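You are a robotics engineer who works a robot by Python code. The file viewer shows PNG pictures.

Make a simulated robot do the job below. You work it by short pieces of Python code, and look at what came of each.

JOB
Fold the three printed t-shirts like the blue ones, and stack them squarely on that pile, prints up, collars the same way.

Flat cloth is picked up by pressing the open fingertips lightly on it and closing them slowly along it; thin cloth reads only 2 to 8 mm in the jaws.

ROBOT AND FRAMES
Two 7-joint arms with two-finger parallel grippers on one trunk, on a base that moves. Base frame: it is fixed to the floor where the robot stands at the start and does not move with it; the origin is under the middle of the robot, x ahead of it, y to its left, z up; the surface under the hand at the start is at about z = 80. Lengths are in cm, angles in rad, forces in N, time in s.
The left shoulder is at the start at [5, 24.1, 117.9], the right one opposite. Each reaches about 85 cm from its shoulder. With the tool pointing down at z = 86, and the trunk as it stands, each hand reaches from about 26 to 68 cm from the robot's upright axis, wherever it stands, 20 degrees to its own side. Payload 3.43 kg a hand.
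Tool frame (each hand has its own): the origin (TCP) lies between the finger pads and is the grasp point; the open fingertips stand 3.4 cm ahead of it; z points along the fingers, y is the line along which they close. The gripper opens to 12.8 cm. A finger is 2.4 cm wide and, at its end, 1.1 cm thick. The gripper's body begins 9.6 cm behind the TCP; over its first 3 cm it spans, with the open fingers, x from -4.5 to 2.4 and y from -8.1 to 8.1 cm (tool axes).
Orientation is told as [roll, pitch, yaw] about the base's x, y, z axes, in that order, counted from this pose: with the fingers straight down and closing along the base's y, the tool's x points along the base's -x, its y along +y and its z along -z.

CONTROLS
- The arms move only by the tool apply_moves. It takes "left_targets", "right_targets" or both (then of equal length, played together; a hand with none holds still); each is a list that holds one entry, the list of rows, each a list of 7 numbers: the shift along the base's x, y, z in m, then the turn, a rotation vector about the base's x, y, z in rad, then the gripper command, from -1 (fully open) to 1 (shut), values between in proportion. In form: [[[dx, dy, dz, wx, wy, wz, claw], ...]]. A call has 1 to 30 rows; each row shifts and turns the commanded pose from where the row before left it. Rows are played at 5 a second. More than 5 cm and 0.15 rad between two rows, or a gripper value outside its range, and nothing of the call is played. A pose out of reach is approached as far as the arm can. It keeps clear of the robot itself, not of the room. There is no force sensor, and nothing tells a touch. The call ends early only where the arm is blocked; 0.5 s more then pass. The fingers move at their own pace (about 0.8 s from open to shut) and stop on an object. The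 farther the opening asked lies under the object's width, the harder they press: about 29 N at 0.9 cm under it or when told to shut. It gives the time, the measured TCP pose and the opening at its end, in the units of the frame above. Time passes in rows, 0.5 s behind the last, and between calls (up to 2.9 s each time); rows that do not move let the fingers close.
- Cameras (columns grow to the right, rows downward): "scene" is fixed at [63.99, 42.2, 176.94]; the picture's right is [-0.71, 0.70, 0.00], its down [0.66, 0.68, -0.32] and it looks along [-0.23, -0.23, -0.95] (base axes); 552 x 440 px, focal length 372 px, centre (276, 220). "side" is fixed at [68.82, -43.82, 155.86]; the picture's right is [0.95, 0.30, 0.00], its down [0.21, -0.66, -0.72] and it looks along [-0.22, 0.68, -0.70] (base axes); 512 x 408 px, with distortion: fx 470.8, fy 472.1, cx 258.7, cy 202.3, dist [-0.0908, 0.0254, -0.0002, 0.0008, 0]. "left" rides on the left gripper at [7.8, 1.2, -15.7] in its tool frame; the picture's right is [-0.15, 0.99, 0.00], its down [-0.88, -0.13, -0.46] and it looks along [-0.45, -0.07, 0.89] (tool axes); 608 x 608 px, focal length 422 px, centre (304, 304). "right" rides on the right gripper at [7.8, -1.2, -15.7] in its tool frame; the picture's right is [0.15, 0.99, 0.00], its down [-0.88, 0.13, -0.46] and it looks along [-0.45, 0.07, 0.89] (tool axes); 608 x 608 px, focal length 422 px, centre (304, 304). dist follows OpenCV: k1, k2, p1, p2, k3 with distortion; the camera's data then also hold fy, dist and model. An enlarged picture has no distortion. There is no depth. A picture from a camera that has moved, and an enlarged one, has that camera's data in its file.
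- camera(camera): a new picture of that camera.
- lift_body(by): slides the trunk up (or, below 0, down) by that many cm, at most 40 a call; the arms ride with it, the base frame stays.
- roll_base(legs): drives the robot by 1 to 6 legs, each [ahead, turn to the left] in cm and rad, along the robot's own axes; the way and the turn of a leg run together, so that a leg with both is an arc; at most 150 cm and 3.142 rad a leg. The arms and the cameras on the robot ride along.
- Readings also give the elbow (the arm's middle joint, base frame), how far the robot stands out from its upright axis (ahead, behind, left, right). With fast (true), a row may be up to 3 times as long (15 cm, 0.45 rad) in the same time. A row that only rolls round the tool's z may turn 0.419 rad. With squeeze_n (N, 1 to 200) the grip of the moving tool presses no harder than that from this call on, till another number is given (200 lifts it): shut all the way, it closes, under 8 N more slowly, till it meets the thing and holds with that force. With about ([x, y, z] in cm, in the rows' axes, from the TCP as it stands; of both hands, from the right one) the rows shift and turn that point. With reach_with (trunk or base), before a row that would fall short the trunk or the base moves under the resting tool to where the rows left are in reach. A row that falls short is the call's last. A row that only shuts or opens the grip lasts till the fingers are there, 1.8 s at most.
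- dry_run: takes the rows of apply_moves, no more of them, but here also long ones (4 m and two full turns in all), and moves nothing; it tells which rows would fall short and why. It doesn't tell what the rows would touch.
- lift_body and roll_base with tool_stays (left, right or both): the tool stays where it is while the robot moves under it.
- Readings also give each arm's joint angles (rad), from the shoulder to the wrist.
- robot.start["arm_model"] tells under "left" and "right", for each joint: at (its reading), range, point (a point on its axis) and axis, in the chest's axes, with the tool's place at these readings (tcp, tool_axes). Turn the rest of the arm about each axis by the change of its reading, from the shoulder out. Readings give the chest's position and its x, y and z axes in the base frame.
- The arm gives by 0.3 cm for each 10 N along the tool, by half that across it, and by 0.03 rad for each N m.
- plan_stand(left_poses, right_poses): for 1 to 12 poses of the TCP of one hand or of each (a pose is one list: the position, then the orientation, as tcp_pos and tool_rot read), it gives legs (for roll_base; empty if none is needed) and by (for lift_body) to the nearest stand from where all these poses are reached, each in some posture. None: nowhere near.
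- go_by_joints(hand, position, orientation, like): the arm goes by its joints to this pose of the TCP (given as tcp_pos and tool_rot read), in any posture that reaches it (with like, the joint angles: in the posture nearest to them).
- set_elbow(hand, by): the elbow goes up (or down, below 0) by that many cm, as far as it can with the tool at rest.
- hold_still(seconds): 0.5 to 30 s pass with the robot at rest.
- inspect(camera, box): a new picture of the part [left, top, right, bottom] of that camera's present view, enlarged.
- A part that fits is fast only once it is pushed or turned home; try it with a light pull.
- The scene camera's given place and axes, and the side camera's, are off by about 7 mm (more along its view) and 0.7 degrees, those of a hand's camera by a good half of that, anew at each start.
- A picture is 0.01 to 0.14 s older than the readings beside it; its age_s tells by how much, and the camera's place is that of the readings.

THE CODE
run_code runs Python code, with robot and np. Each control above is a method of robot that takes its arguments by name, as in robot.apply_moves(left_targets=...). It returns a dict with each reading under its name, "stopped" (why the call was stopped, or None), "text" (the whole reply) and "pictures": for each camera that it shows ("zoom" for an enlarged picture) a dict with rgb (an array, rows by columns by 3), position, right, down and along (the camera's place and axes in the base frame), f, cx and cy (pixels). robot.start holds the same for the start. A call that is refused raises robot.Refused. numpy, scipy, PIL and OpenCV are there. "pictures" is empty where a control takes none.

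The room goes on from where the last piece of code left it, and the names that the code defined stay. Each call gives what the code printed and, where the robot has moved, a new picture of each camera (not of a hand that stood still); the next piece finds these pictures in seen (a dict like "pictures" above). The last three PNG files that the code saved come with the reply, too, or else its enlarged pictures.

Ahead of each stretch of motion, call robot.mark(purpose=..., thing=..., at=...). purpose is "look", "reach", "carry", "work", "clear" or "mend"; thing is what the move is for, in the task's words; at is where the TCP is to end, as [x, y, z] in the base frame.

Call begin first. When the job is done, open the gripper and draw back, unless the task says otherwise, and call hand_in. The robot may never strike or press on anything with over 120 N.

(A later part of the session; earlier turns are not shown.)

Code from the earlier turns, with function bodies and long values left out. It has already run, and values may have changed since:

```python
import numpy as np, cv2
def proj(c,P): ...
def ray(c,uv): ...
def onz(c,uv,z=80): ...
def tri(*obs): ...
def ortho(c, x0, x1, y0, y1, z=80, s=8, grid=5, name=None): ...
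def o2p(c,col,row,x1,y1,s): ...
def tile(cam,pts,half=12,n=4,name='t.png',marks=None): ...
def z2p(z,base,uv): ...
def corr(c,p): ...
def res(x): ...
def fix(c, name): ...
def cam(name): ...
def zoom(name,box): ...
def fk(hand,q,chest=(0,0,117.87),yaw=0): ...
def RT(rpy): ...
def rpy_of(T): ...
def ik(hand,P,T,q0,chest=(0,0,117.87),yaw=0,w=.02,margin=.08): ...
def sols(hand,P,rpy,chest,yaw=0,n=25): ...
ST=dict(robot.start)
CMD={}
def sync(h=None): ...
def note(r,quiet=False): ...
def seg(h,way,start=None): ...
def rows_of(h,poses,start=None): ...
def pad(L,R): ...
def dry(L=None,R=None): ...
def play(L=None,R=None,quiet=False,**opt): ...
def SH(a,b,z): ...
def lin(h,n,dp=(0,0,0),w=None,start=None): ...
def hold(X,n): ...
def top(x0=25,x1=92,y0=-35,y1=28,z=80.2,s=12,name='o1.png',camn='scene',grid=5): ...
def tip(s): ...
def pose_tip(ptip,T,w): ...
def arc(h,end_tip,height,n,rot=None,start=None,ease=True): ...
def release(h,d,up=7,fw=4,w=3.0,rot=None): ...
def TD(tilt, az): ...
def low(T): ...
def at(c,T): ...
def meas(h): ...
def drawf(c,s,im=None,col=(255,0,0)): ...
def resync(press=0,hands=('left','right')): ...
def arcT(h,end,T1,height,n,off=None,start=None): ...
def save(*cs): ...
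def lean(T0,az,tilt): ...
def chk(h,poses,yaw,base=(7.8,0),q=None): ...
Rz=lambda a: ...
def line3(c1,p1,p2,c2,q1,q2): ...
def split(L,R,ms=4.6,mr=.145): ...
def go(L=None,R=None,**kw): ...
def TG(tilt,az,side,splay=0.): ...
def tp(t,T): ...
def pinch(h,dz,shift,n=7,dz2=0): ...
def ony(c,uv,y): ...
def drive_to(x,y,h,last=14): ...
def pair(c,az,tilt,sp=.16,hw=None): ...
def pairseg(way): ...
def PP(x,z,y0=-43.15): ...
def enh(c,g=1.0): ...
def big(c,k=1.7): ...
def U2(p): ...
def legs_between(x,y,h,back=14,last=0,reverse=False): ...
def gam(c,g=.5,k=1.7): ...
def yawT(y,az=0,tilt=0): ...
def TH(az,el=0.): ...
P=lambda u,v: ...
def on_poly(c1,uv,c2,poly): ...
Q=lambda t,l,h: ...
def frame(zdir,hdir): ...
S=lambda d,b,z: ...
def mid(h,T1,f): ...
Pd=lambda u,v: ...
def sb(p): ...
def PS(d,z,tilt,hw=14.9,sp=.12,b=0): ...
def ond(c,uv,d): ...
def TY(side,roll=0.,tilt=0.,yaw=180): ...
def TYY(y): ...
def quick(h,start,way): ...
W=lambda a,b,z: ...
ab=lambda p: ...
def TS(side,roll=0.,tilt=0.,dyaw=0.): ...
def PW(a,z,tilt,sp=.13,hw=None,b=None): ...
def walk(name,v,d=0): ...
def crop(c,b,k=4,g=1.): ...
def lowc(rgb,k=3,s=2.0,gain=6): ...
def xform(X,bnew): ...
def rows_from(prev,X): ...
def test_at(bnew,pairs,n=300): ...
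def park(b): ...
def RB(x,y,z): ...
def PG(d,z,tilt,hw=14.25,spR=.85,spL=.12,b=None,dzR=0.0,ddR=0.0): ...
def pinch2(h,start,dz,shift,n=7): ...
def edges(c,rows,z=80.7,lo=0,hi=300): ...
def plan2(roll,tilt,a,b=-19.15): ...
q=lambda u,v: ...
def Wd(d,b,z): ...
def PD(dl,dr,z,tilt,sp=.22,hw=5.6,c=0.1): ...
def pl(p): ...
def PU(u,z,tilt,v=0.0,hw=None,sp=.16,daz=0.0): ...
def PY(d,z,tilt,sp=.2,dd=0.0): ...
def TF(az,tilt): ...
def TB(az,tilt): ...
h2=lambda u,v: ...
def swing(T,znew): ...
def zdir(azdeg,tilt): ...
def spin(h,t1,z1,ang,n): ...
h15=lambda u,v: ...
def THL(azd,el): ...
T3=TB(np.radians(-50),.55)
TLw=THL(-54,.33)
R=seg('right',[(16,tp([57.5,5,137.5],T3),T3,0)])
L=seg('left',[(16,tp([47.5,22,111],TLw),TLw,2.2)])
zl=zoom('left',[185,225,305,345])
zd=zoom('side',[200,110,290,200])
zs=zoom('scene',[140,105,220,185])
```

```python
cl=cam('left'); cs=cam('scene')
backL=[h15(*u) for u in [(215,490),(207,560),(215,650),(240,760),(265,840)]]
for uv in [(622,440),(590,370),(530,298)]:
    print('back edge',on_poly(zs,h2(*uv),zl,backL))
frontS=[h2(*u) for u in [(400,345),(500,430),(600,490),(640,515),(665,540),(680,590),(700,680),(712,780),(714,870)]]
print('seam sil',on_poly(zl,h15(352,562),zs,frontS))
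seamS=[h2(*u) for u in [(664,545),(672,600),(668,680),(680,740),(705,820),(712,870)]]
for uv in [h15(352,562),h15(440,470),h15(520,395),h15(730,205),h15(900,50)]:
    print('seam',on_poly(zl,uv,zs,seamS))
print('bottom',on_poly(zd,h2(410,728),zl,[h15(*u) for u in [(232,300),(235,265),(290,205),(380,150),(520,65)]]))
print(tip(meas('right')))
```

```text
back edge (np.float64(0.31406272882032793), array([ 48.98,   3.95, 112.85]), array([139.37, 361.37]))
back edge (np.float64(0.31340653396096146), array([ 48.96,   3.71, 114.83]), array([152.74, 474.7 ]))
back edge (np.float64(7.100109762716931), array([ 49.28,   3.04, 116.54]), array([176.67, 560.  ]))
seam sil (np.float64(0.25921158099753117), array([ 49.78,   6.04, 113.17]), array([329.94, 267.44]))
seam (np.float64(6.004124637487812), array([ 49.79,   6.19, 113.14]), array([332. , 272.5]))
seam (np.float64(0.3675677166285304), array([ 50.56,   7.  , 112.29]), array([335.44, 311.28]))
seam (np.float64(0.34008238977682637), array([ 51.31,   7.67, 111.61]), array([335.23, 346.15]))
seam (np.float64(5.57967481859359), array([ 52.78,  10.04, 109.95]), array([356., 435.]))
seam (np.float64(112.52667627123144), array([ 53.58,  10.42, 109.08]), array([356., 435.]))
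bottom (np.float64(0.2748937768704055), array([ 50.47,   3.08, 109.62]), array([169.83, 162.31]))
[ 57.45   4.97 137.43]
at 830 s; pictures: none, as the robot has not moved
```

```python
resync(); CMD['right']['w']=0
R=spin('right',[58,8,136],zdir(-48,.58),np.radians(-75),16)
print(R[-1]['T'].round(2))
TLw=THL(-12,.5)
L=seg('left',[(16,tp([43.5,15,115],TLw),TLw,1.8)])
TLg=THL(0,.55)
L2=seg('left',[(5,tp([48,13,114.5],TLg),TLg,1.8),(4,tp([53,13,111.5],TLg),TLg,1.8)],start=L[-1])
print(dry(*split(L+L2,R)))
```

```text
[[ 0.59  0.72  0.37]
 [ 0.8  -0.45 -0.41]
 [-0.13  0.53 -0.84]]
left n 25 max step 1.72 0.047
right n 25 max step 0.29 0.109
left hand would fall short: row 4, 6, 15, 16 (row 4: joint 4 at its end (1 is at the shoulder); short by 0.7 cm and 0.052 rad; another posture of the arm reaches the last pose; with reach_with the robot looks for a place from which the rows are in reach)
False
at 830 s; pictures: scene, side
```

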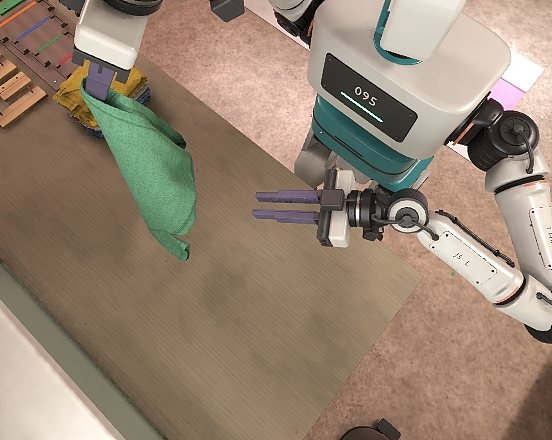

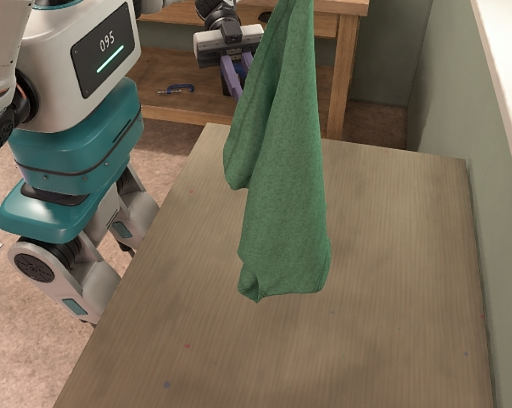

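```python
R=spin('right',[58,3,136],zdir(-48,.58),np.radians(-80),16)
TLw=THL(-28,.5)
L=seg('left',[(6,tp([47.5,17.5,112],THL(-50,.42)),THL(-50,.42),1.8),(10,tp([45,11.5,114.5],TLw),TLw,1.8)])
TLg=THL(0,.55)
L2=seg('left',[(5,tp([48,7,114.5],TLg),TLg,1.8),(4,tp([53,7,111.5],TLg),TLg,1.8)],start=L[-1])
if dry(*split(L+L2,R)):
    r=go(L,R)
    r=robot.hold_still(seconds=1.0); note(r,True)
    save(big(cam('scene')),gam(cam('left'),.7))
```

```text
left n 25 max step 1.86 0.098
right n 25 max step 0.21 0.117
left hand would fall short: row 21 (row 21: the arm would meet the robot's body; short by 0.7 cm and 0.087 rad; no clear posture reaches the last pose from here; it does with the base -10.0 cm ahead and 0.0 to the left; it does with the tool turned by [-0.14, 0.0, -0.227] rad about the base axes; with reach_with the robot looks for a place from which the rows are in reach)
at 830 s; pictures: scene, side
```

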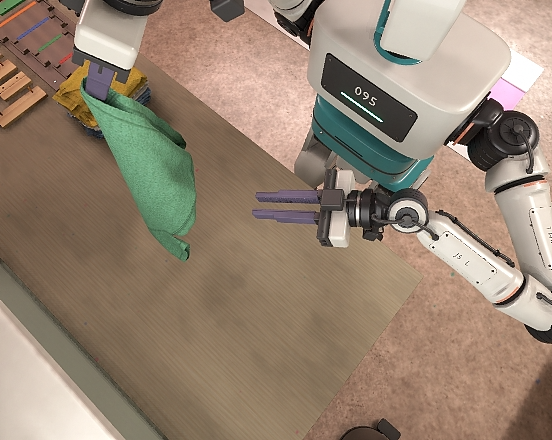

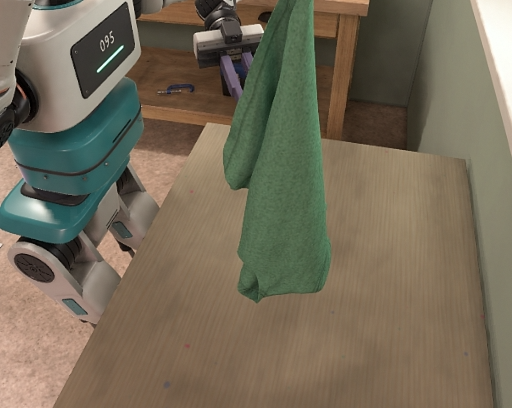

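```python
R=spin('right',[58,3,136],zdir(-48,.58),np.radians(-92),18)
if dry(*split(L,R)):
    r=go(L,R)
    r=robot.hold_still(seconds=1.0); note(r,True)
    save(big(cam('scene')),gam(cam('left'),.7))
```

```text
left n 18 max step 0.88 0.039
right n 18 max step 0.18 0.119
every row is in reach
left n 18 max step 0.88 0.039
right n 18 max step 0.18 0.119
every row is in reach
t 833.9 stop None base [4.91, 21.77, 0.066] chest [4.94, 21.8, 117.75]
  left [42.45, 12.97, 116.14] [-0.002, -1.066, -0.493] open 1.84 | cmd [ 42.37  12.9  116.13] q [ 1.72  0.07 -1.28  2.25  0.8  -1.72  1.5 ]
  right [56.86, 4.37, 138.87] [0.58, 0.031, -2.457] open 0.25 | cmd [ 56.75   4.38 138.84] q [ 2.7   0.06 -2.34  0.87  2.15 -1.86  2.9 ]
at 835 s; pictures: scene, right, left, side, p0.png, p1.png
```

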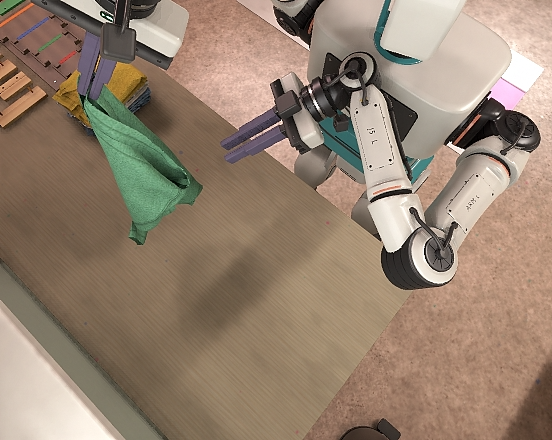

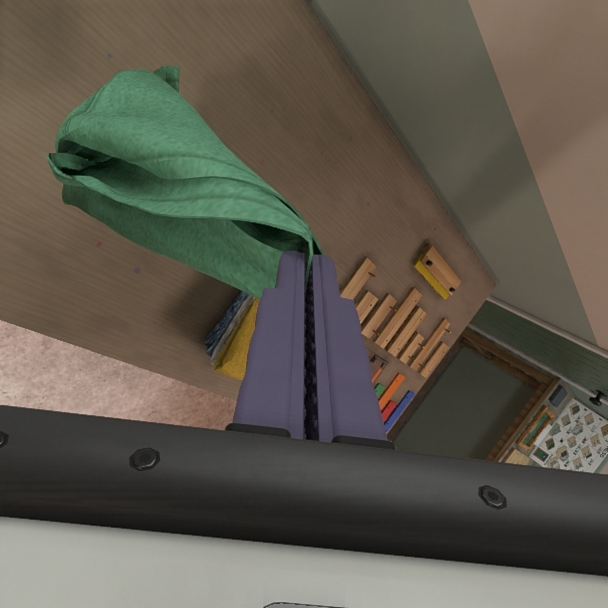

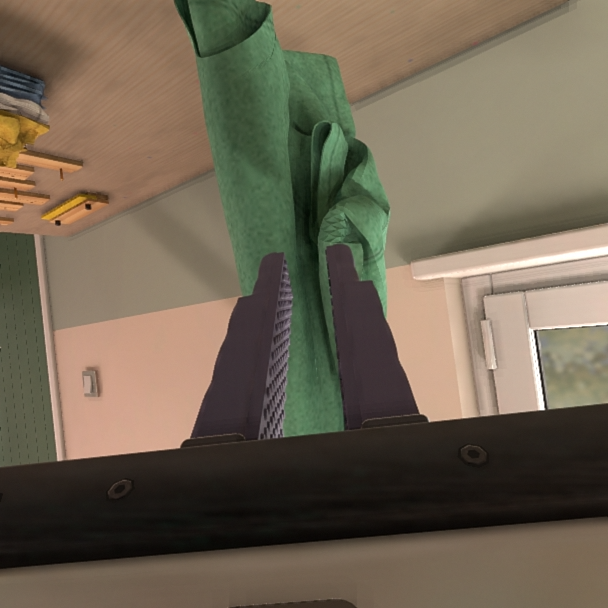

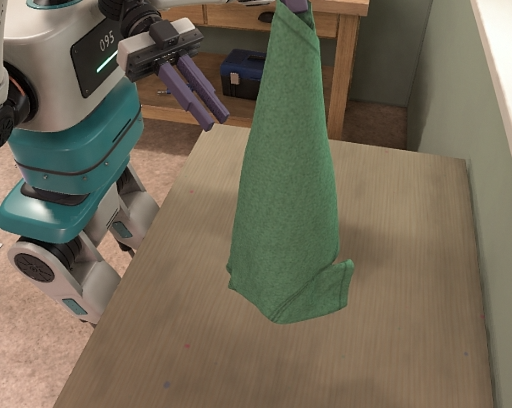

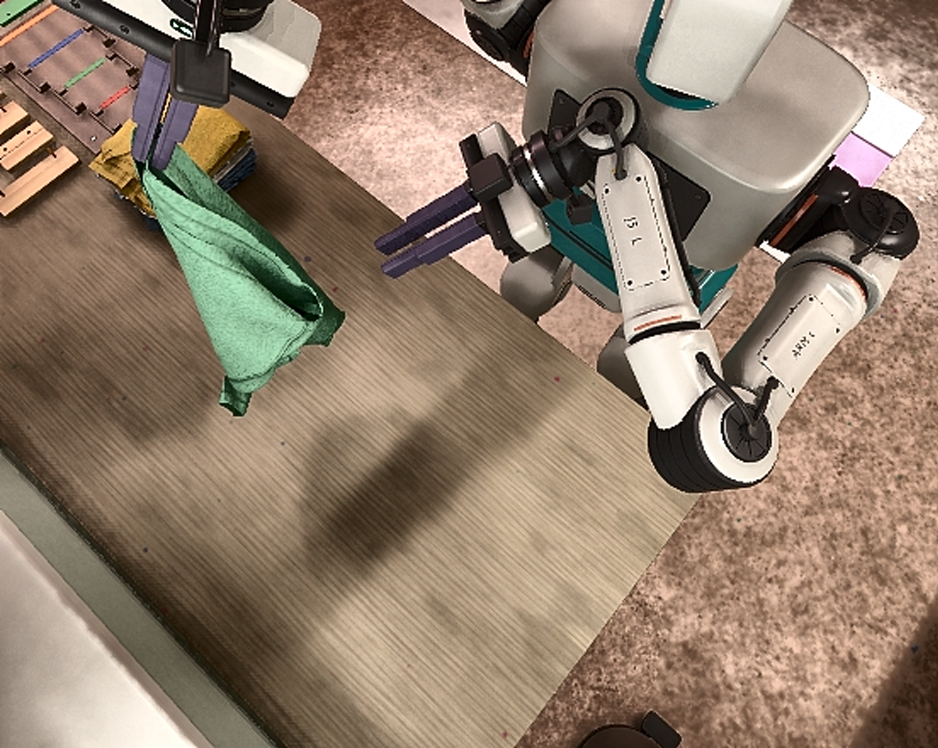

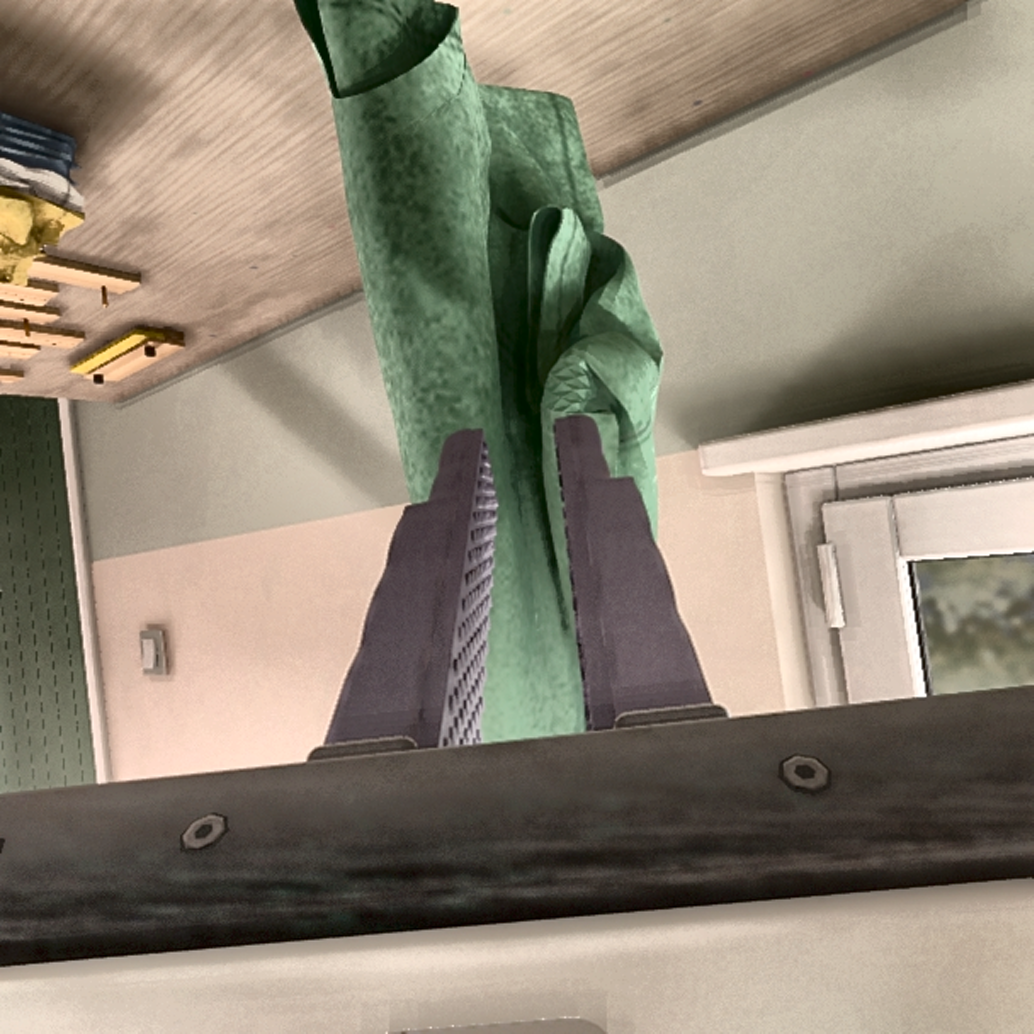

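```python
zs=zoom('scene',[150,145,210,205]); zr=zoom('right',[30,100,190,260]); zl=zoom('left',[300,170,420,290])
save(gam(zs,.7,2),gam(zr,.6,1.5),gam(zl,.7,1.5))
```

```text
at 838 s; pictures: p0.png, p1.png, p2.png
```

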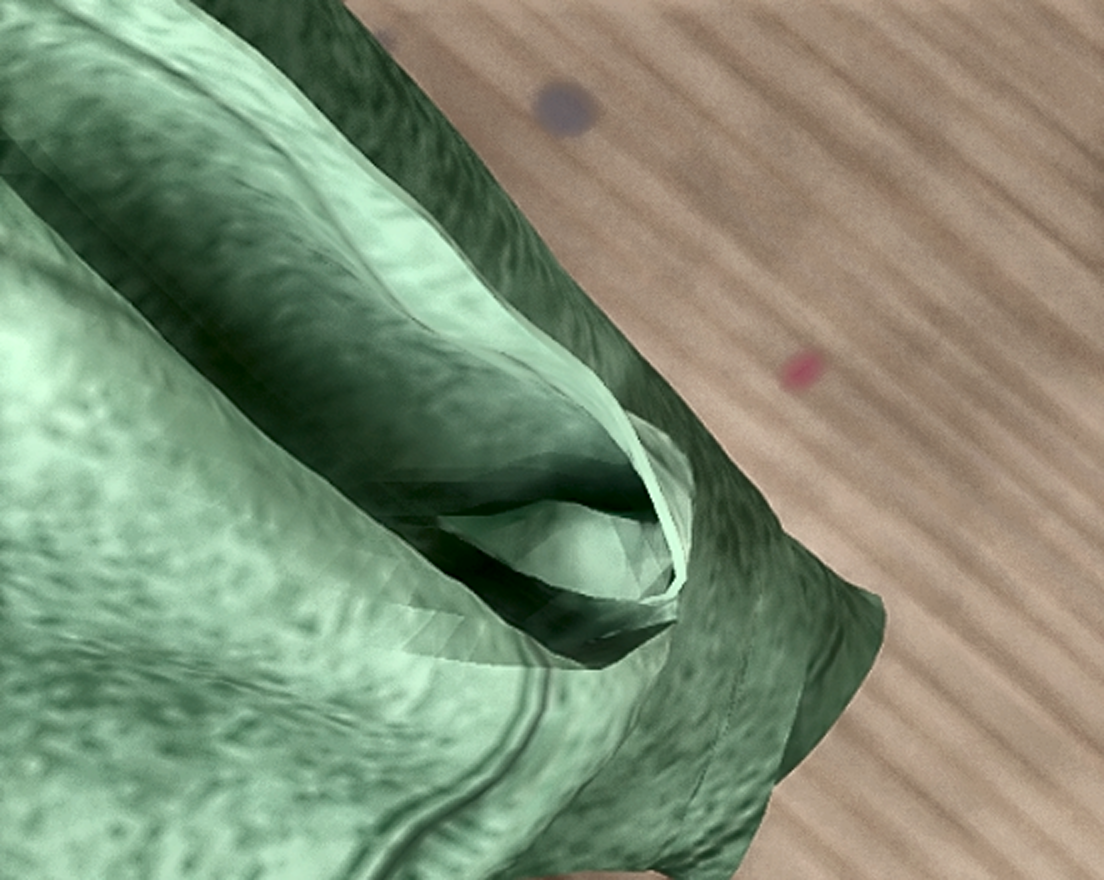

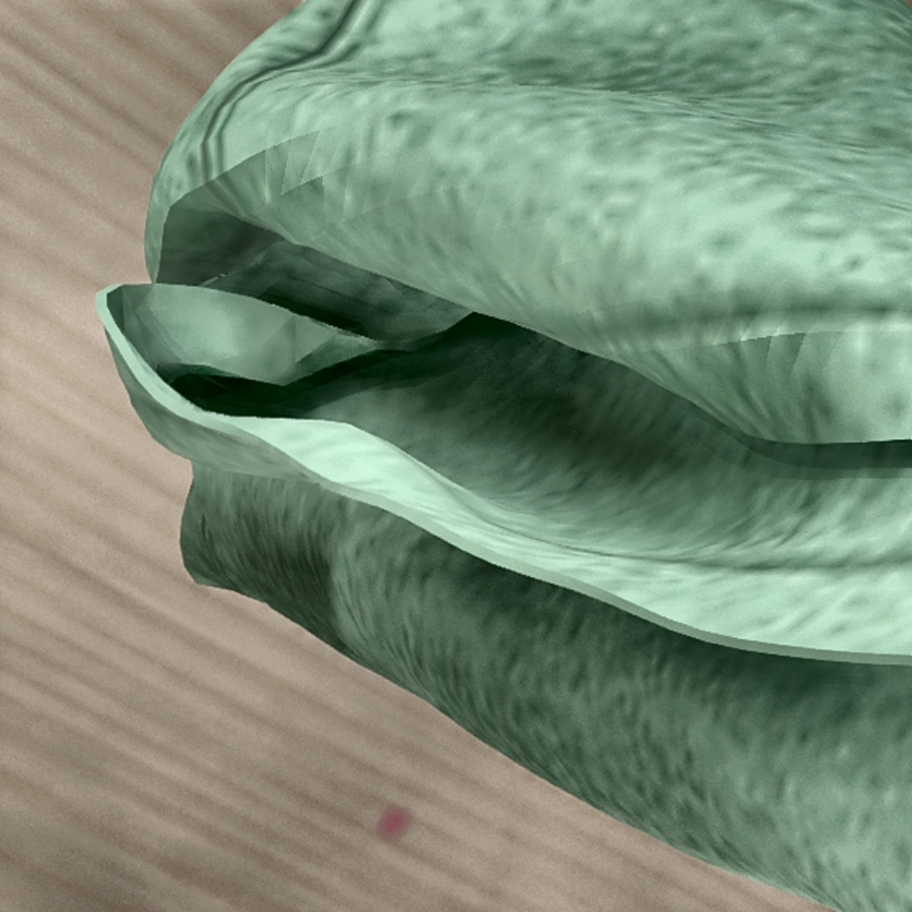

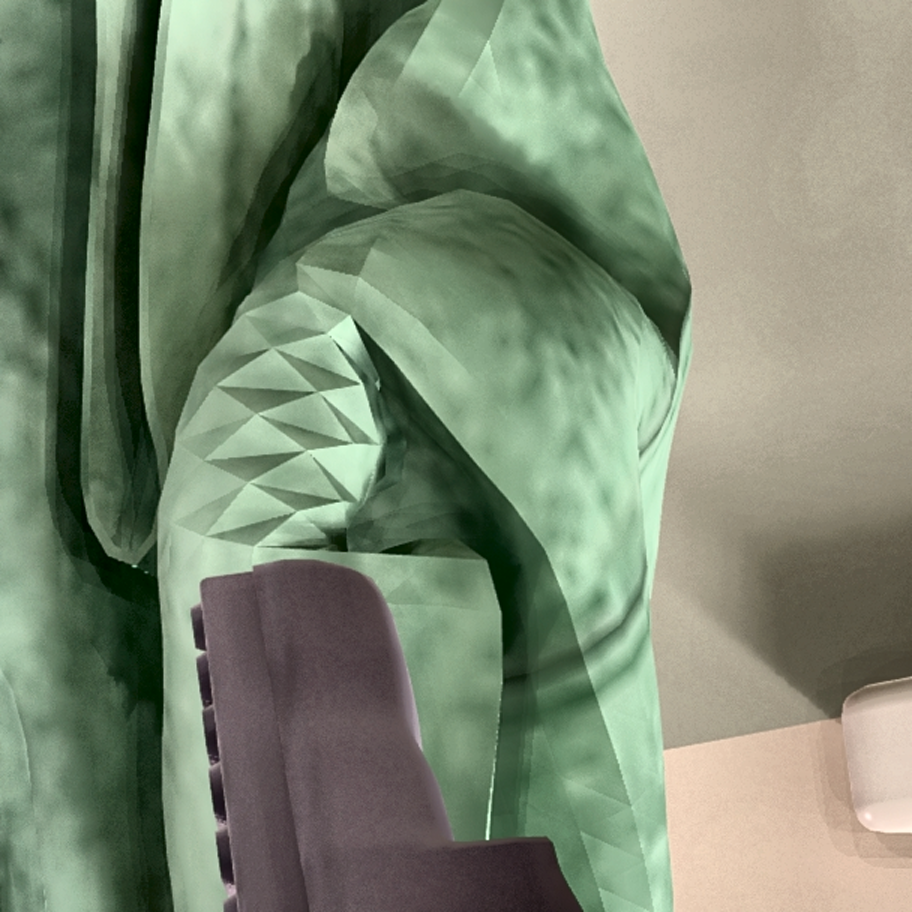

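```python
cs=cam('scene'); cd=cam('side'); cl=cam('left'); cr=cam('right')
from PIL import Image
Image.fromarray(np.hstack([cl['rgb'],cr['rgb']])).save('a.png')
Image.fromarray(cs['rgb']).resize((1104,880),Image.LANCZOS).save('b.png')
Image.fromarray(cd['rgb']).resize((1024,816),Image.LANCZOS).save('c.png')
for h in('left','right'): print(h,tip(meas(h)).round(2),meas(h)['T'].round(2),ST[h+'_joint angles'],ST[h+'_opening'])
print(ST['chest position'])
```

```text
left [ 45.08  11.57 114.49] [[-0.43  0.47  0.77]
 [ 0.23  0.88 -0.42]
 [-0.88 -0.   -0.48]] [1.721, 0.07, -1.281, 2.246, 0.799, -1.714, 1.496] 1.84
right [ 58.12   2.99 136.03] [[ 0.77  0.52  0.37]
 [ 0.63 -0.66 -0.41]
 [ 0.03  0.55 -0.84]] [2.7, 0.065, -2.339, 0.864, 2.149, -1.857, 2.901] 0.25
[4.94, 21.8, 117.75]
at 838 s; pictures: a.png, b.png, c.png
```

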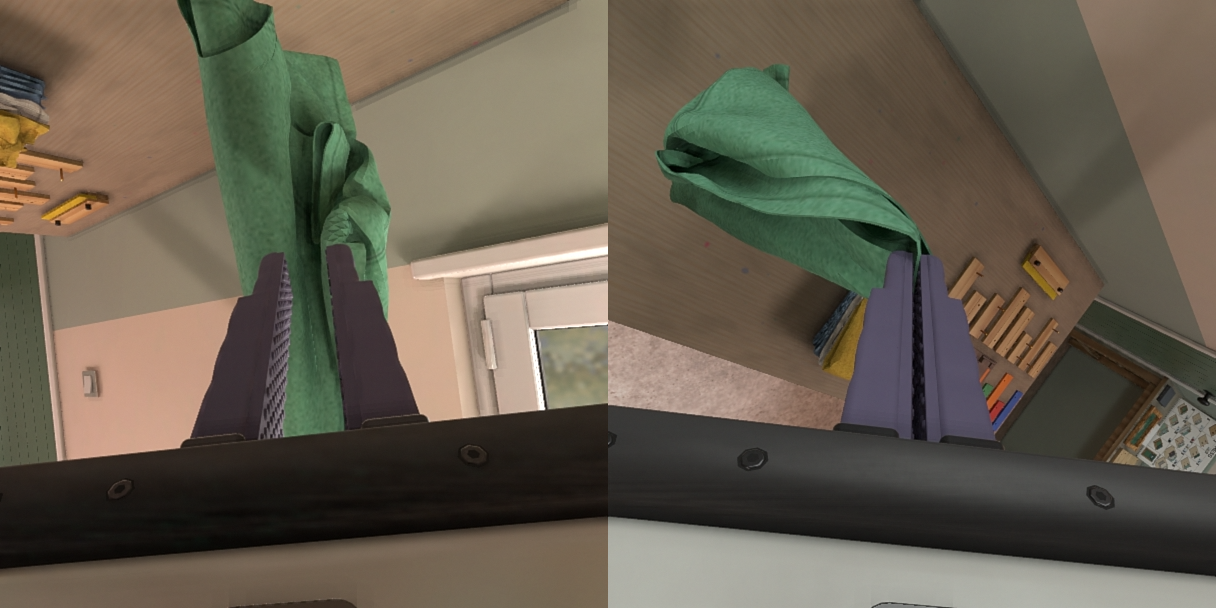

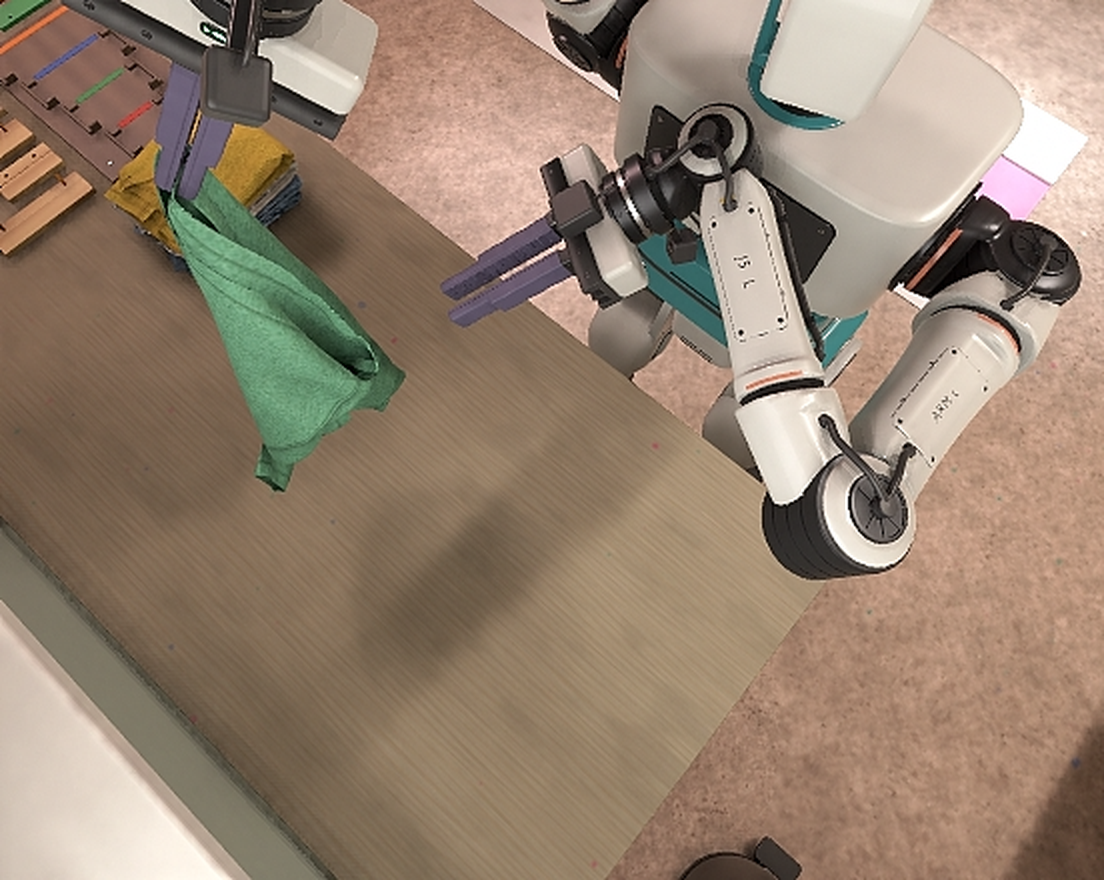

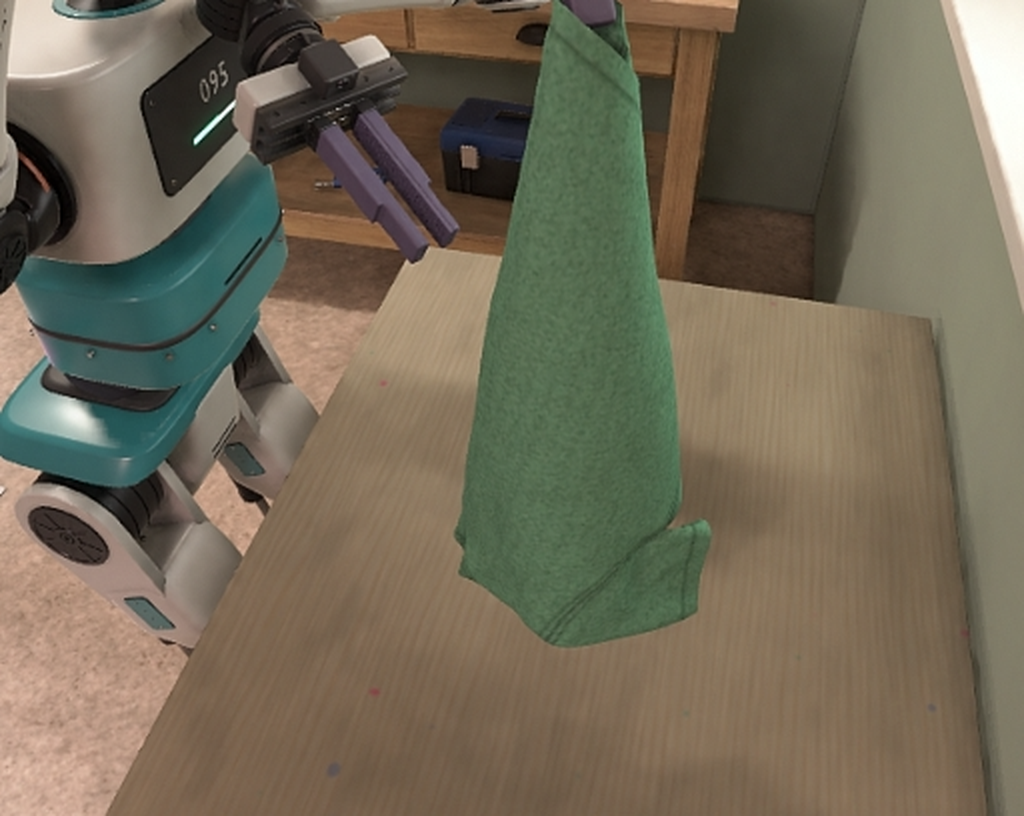

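```python
print(tri((zs,h2(537,660)),(zr,h15(228,195)),(zl,h15(590,655))))
print(tri((zs,h2(682,590)),(zr,h15(100,293)),(zl,h15(490,560))))
save(gam(zs,.6,2),gam(zr,.6,1.5),gam(zl,.6,1.5))
```

```text
(array([ 56.12,  10.41, 113.01]), [0.04, 0.15, 0.16])
(array([ 54.02,  10.57, 112.28]), [0.01, 0.04, 0.03])
at 838 s; pictures: p0.png, p1.png, p2.png
```

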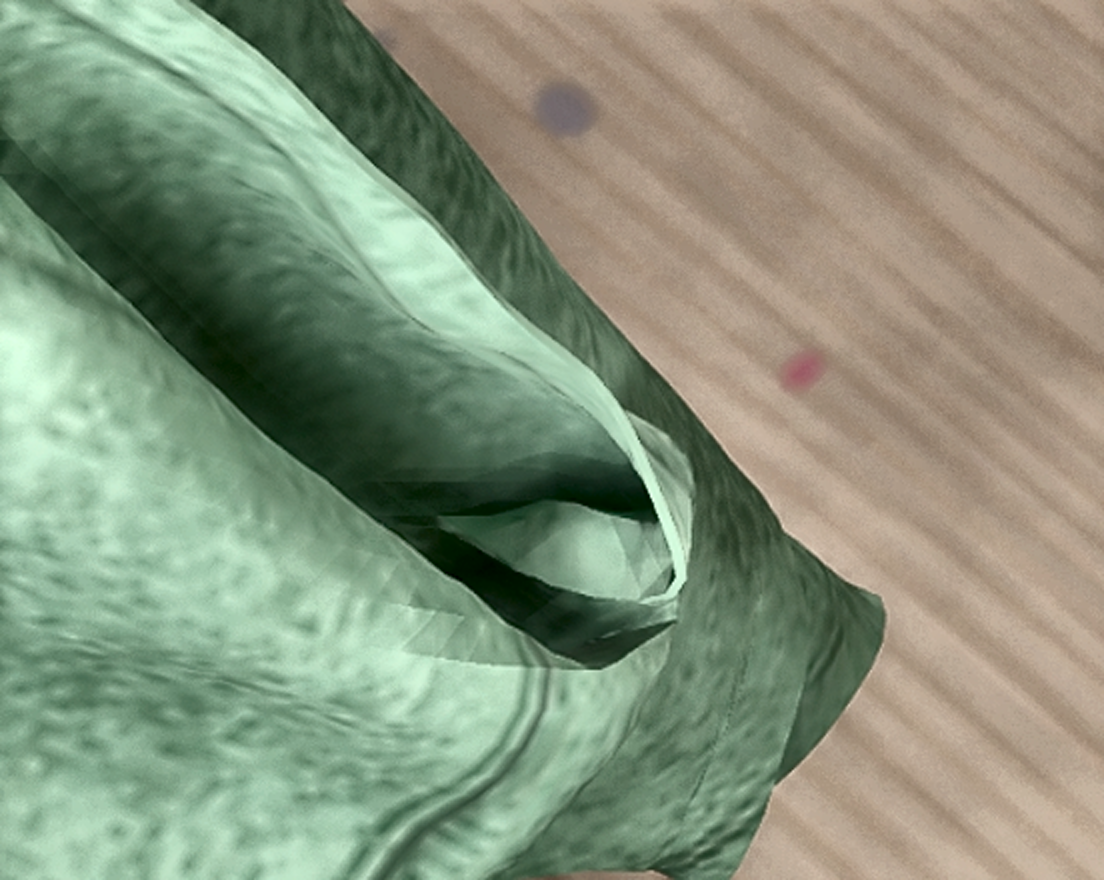

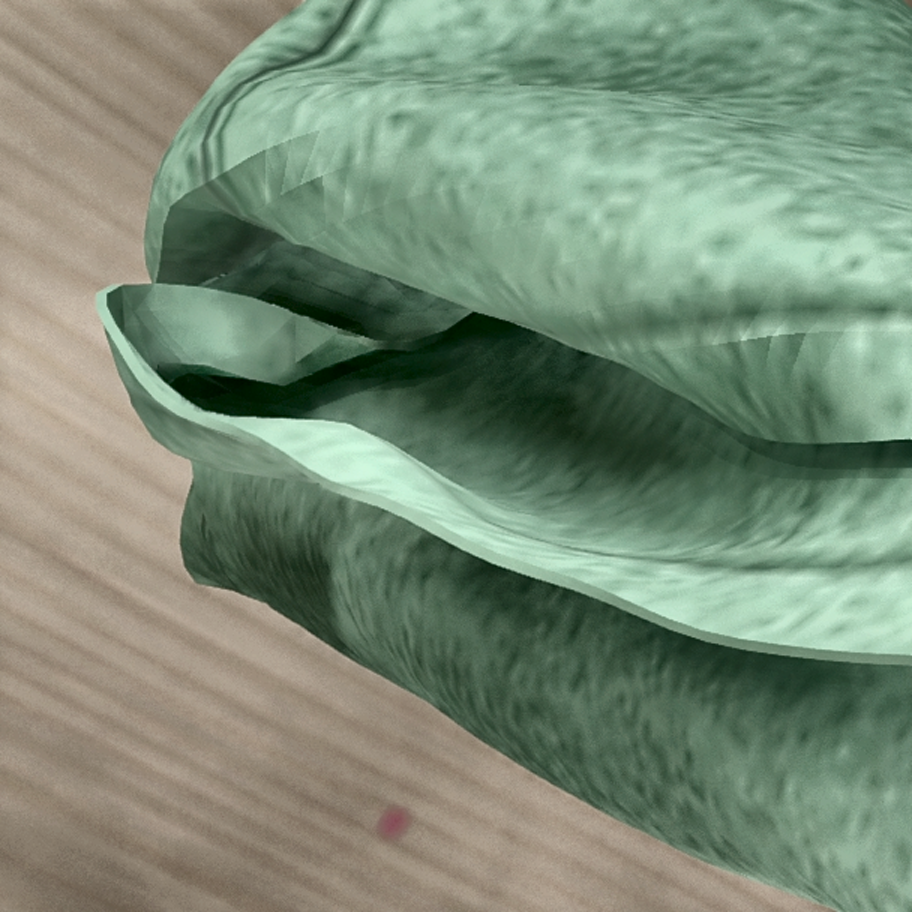

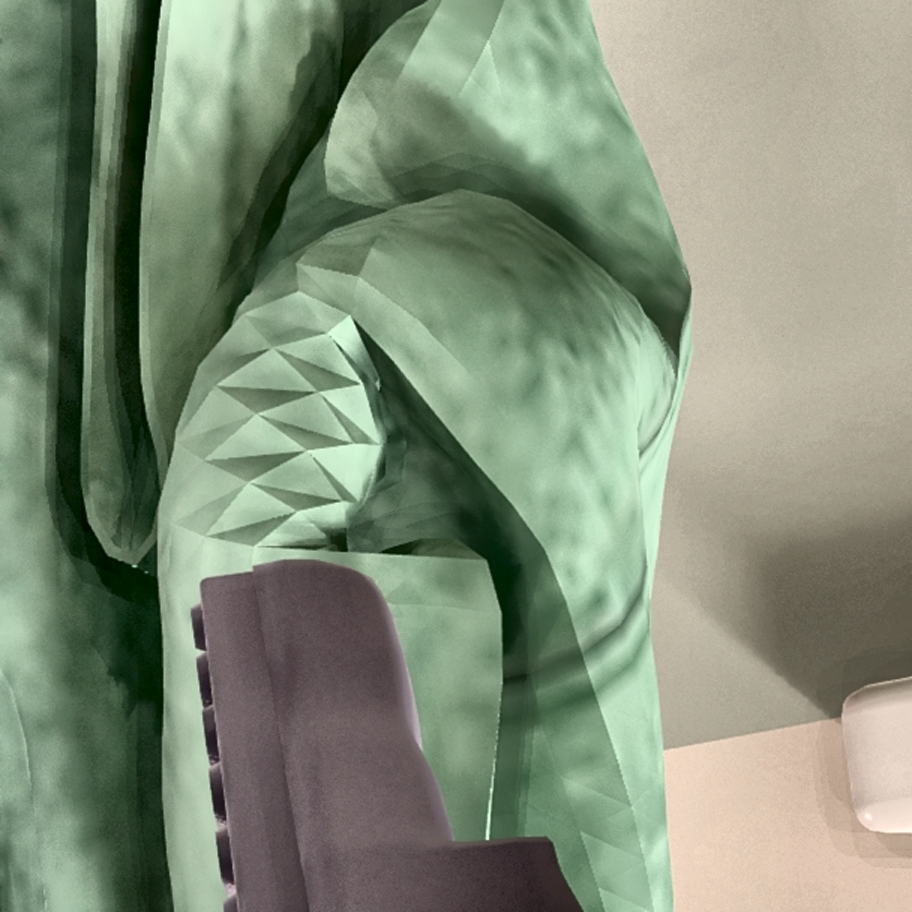

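```python
polyR=[h15(*p) for p in [(912,655),(750,645),(600,592),(480,545),(380,492),(280,450),(180,408),(130,350),(100,293),(155,283),(210,287),(260,296),(320,322),(370,340),(410,343),(440,335),(470,315)]]
print('back strand / flap edge')
for uv in [(200,10),(330,120),(450,245),(540,335),(610,395),(660,500),(682,590),(640,603),(590,597),(550,585),(500,556),(440,520)]:
    d,p,q=on_poly(zs,h2(*uv),zr,polyR); print(uv,round(d,1),p.round(2),(q*1.5).round())
polyF=[h15(*p) for p in [(912,440),(770,442),(680,395),(600,352),(470,310),(350,265),(280,232),(228,195),(168,208),(158,283)]]
print('front fold')
for uv in [(5,180),(130,305),(270,440),(380,520),(470,590),(537,655),(598,668),(675,622)]:
    d,p,q=on_poly(zs,h2(*uv),zr,polyF); print(uv,round(d,1),p.round(2),(q*1.5).round())
print(zs['position'],zr['position'],zl['position'])
z1=zoom('right',[40,110,240,270]); z2=zoom('scene',[70,80,210,215]); z3=zoom('left',[270,100,420,300])
save(gam(z1,.55,1.6),gam(z2,.55,2),gam(z3,.6,1.5))
```

```text
back strand / flap edge
(200, 10) 0.2 [ 56.23  11.86 130.75] [379. 341.]
(330, 120) 0.2 [ 55.77  12.46 128.86] [229. 290.]
(450, 245) 0.2 [ 54.38   9.37 120.34] [298. 458.]
(540, 335) 0.3 [ 54.71  12.09 122.37] [101. 293.]
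(610, 395) 6.9 [ 53.6    9.71 115.89] [180. 408.]
(660, 500) 1.4 [ 53.24   8.75 111.01] [180. 408.]
(682, 590) 0.2 [ 54.01  10.5  112.13] [103. 292.]
(640, 603) 0.2 [ 52.94   4.8  101.07] [303. 460.]
(590, 597) 0.2 [ 54.88   9.59 111.8 ] [204. 287.]
(550, 585) 0.2 [ 55.17   9.19 111.97] [246. 293.]
(500, 556) 0.2 [ 55.42   8.61 112.32] [300. 313.]
(440, 520) 0.3 [ 55.7    7.94 112.79] [362. 337.]
front fold
(5, 180) 0.2 [ 57.78   6.77 122.72] [733. 423.]
(130, 305) 0.2 [ 57.51   7.6  120.56] [608. 356.]
(270, 440) 0.5 [ 57.02   7.9  116.87] [490. 316.]
(380, 520) 0.5 [ 56.54   8.78 115.3 ] [381. 277.]
(470, 590) 0.2 [ 56.19   9.59 113.99] [291. 237.]
(537, 655) 0.2 [ 56.02  10.28 112.86] [220. 197.]
(598, 668) 0.2 [ 55.46  10.49 111.92] [170. 208.]
(675, 622) 16.1 [ 54.28   9.83 110.28] [158. 283.]
[ 63.68  42.02 176.38] [ 56.71  16.54 151.18] [ 28.    21.67 116.73]
at 838 s; pictures: p0.png, p1.png, p2.png
```

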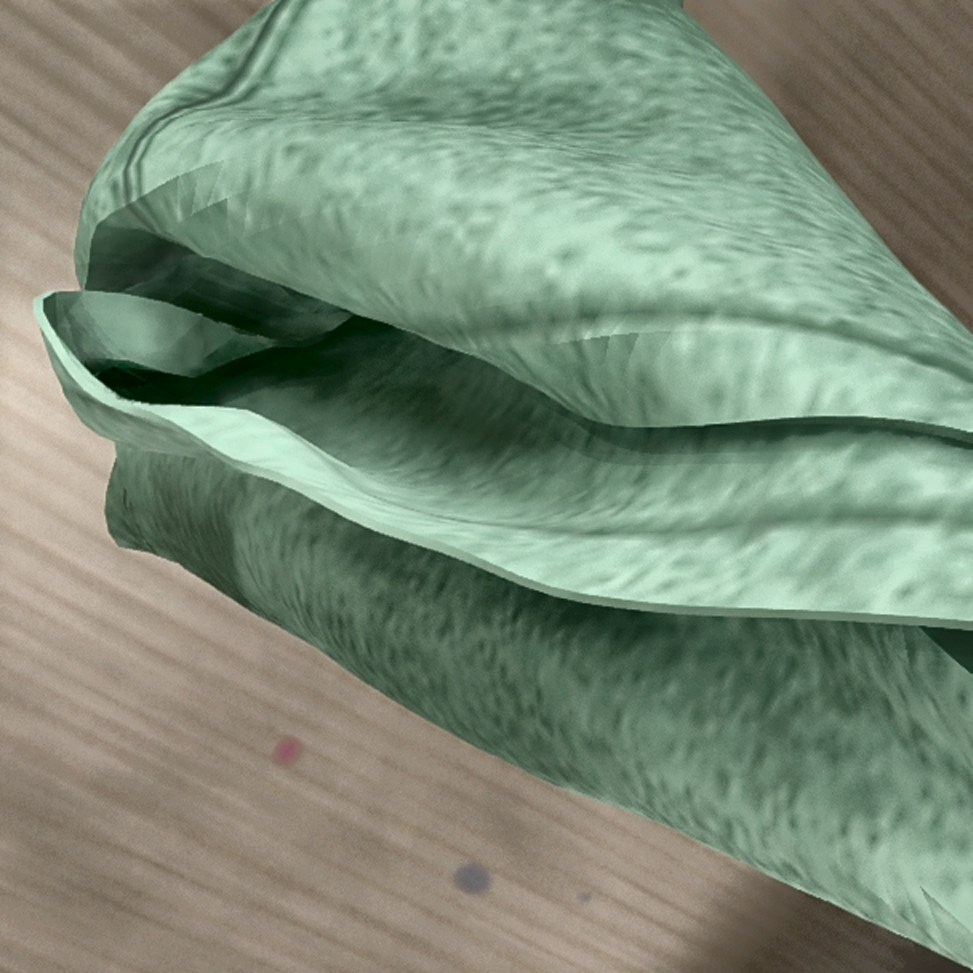

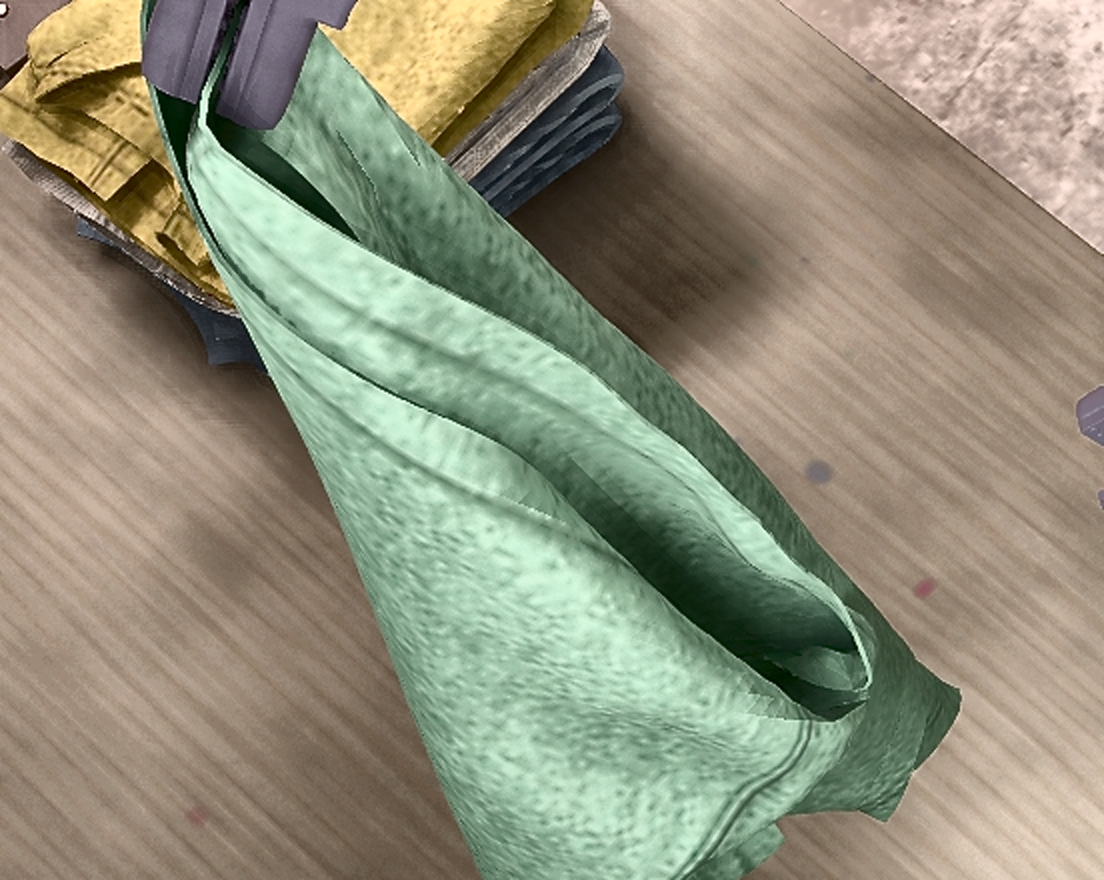

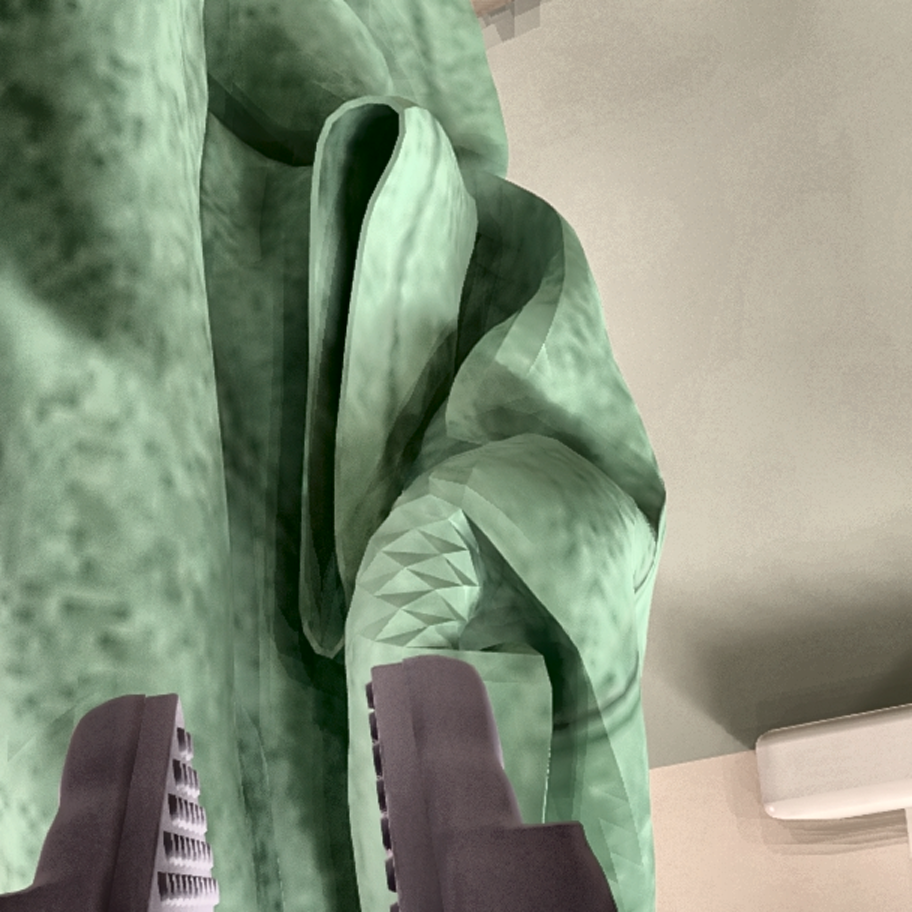

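```python
polyL=[h15(*p) for p in [(490,560),(500,610),(500,680),(490,830),(485,910)]]
for uv in [(100,293),(115,325),(135,358),(160,390),(180,408)]:
    d,p,q=on_poly(zr,h15(*uv),zl,polyL); print(uv,round(d,1),p.round(2),(q*1.5).round(), (proj(zs,[p])[0]*2).round())
CMD['right']['w']=0
T=THL(-74,.25); t=np.array([52.6,14.6,115.3])
L=seg('left',[(5,tp([48.5,14.2,115],THL(-51,.38)),THL(-51,.38),1.8),(5,tp(t,T),T,1.8)])
print(dry(*split(L,None)))
```

```text
(100, 293) 0.2 [ 54.03  10.62 112.79] [500. 617.] [677. 575.]
(115, 325) 0.3 [ 53.9   10.46 113.97] [495. 753.] [658. 521.]
(135, 358) 0.2 [ 53.79  10.26 115.13] [486. 887.] [635. 464.]
(160, 390) 24.9 [ 53.74  10.05 115.36] [485. 910.] [623. 442.]
(180, 408) 43.8 [ 53.76   9.89 115.38] [485. 910.] [613. 434.]
left n 10 max step 1.24 0.084
every row is in reach
True
at 838 s; pictures: scene, side
```

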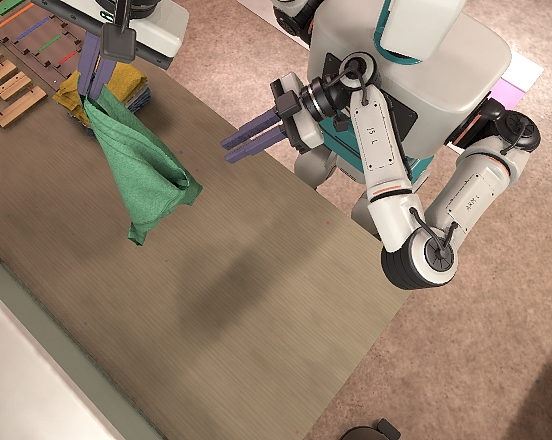

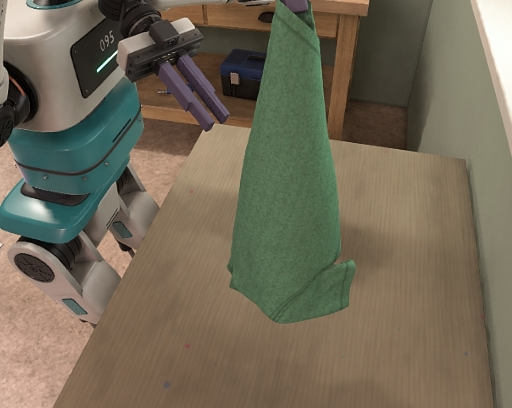

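```python
robot.mark(purpose='reach',thing='green t-shirt, hem by the other corner',at=[53.5,11,114.8])
T=THL(-74,.25); t=np.array([52.6,14.3,115.6])
L=seg('left',[(4,tp([48.5,14.0,115.1],THL(-51,.38)),THL(-51,.38),1.7),(4,tp(t,T),T,1.6)])
r=go(L,None)
zl=zoom('left',[200,120,420,340]); zr=zoom('right',[0,60,220,280]); zs=zoom('scene',[140,140,240,220])
save(gam(zl,.6,1.5),gam(zr,.6,1.5),gam(zs,.6,2))
```

```text
left n 8 max step 1.5 0.105
every row is in reach
t 839.7 stop None base [4.91, 21.77, 0.066] chest [5.0, 21.81, 117.92]
  left [51.77, 17.3, 116.6] [-0.007, -1.322, -1.287] open 1.64 | cmd [ 51.69  17.47 116.44] q [ 1.43  0.66 -1.25  1.93  1.78 -0.52 -0.24]
  right [56.87, 4.38, 138.88] [0.58, 0.03, -2.456] open 0.25 | cmd [ 56.75   4.38 138.84] q [ 2.7   0.07 -2.34  0.87  2.15 -1.85  2.9 ]
at 840 s; pictures: scene, left, side, p0.png, p1.png, p2.png
```

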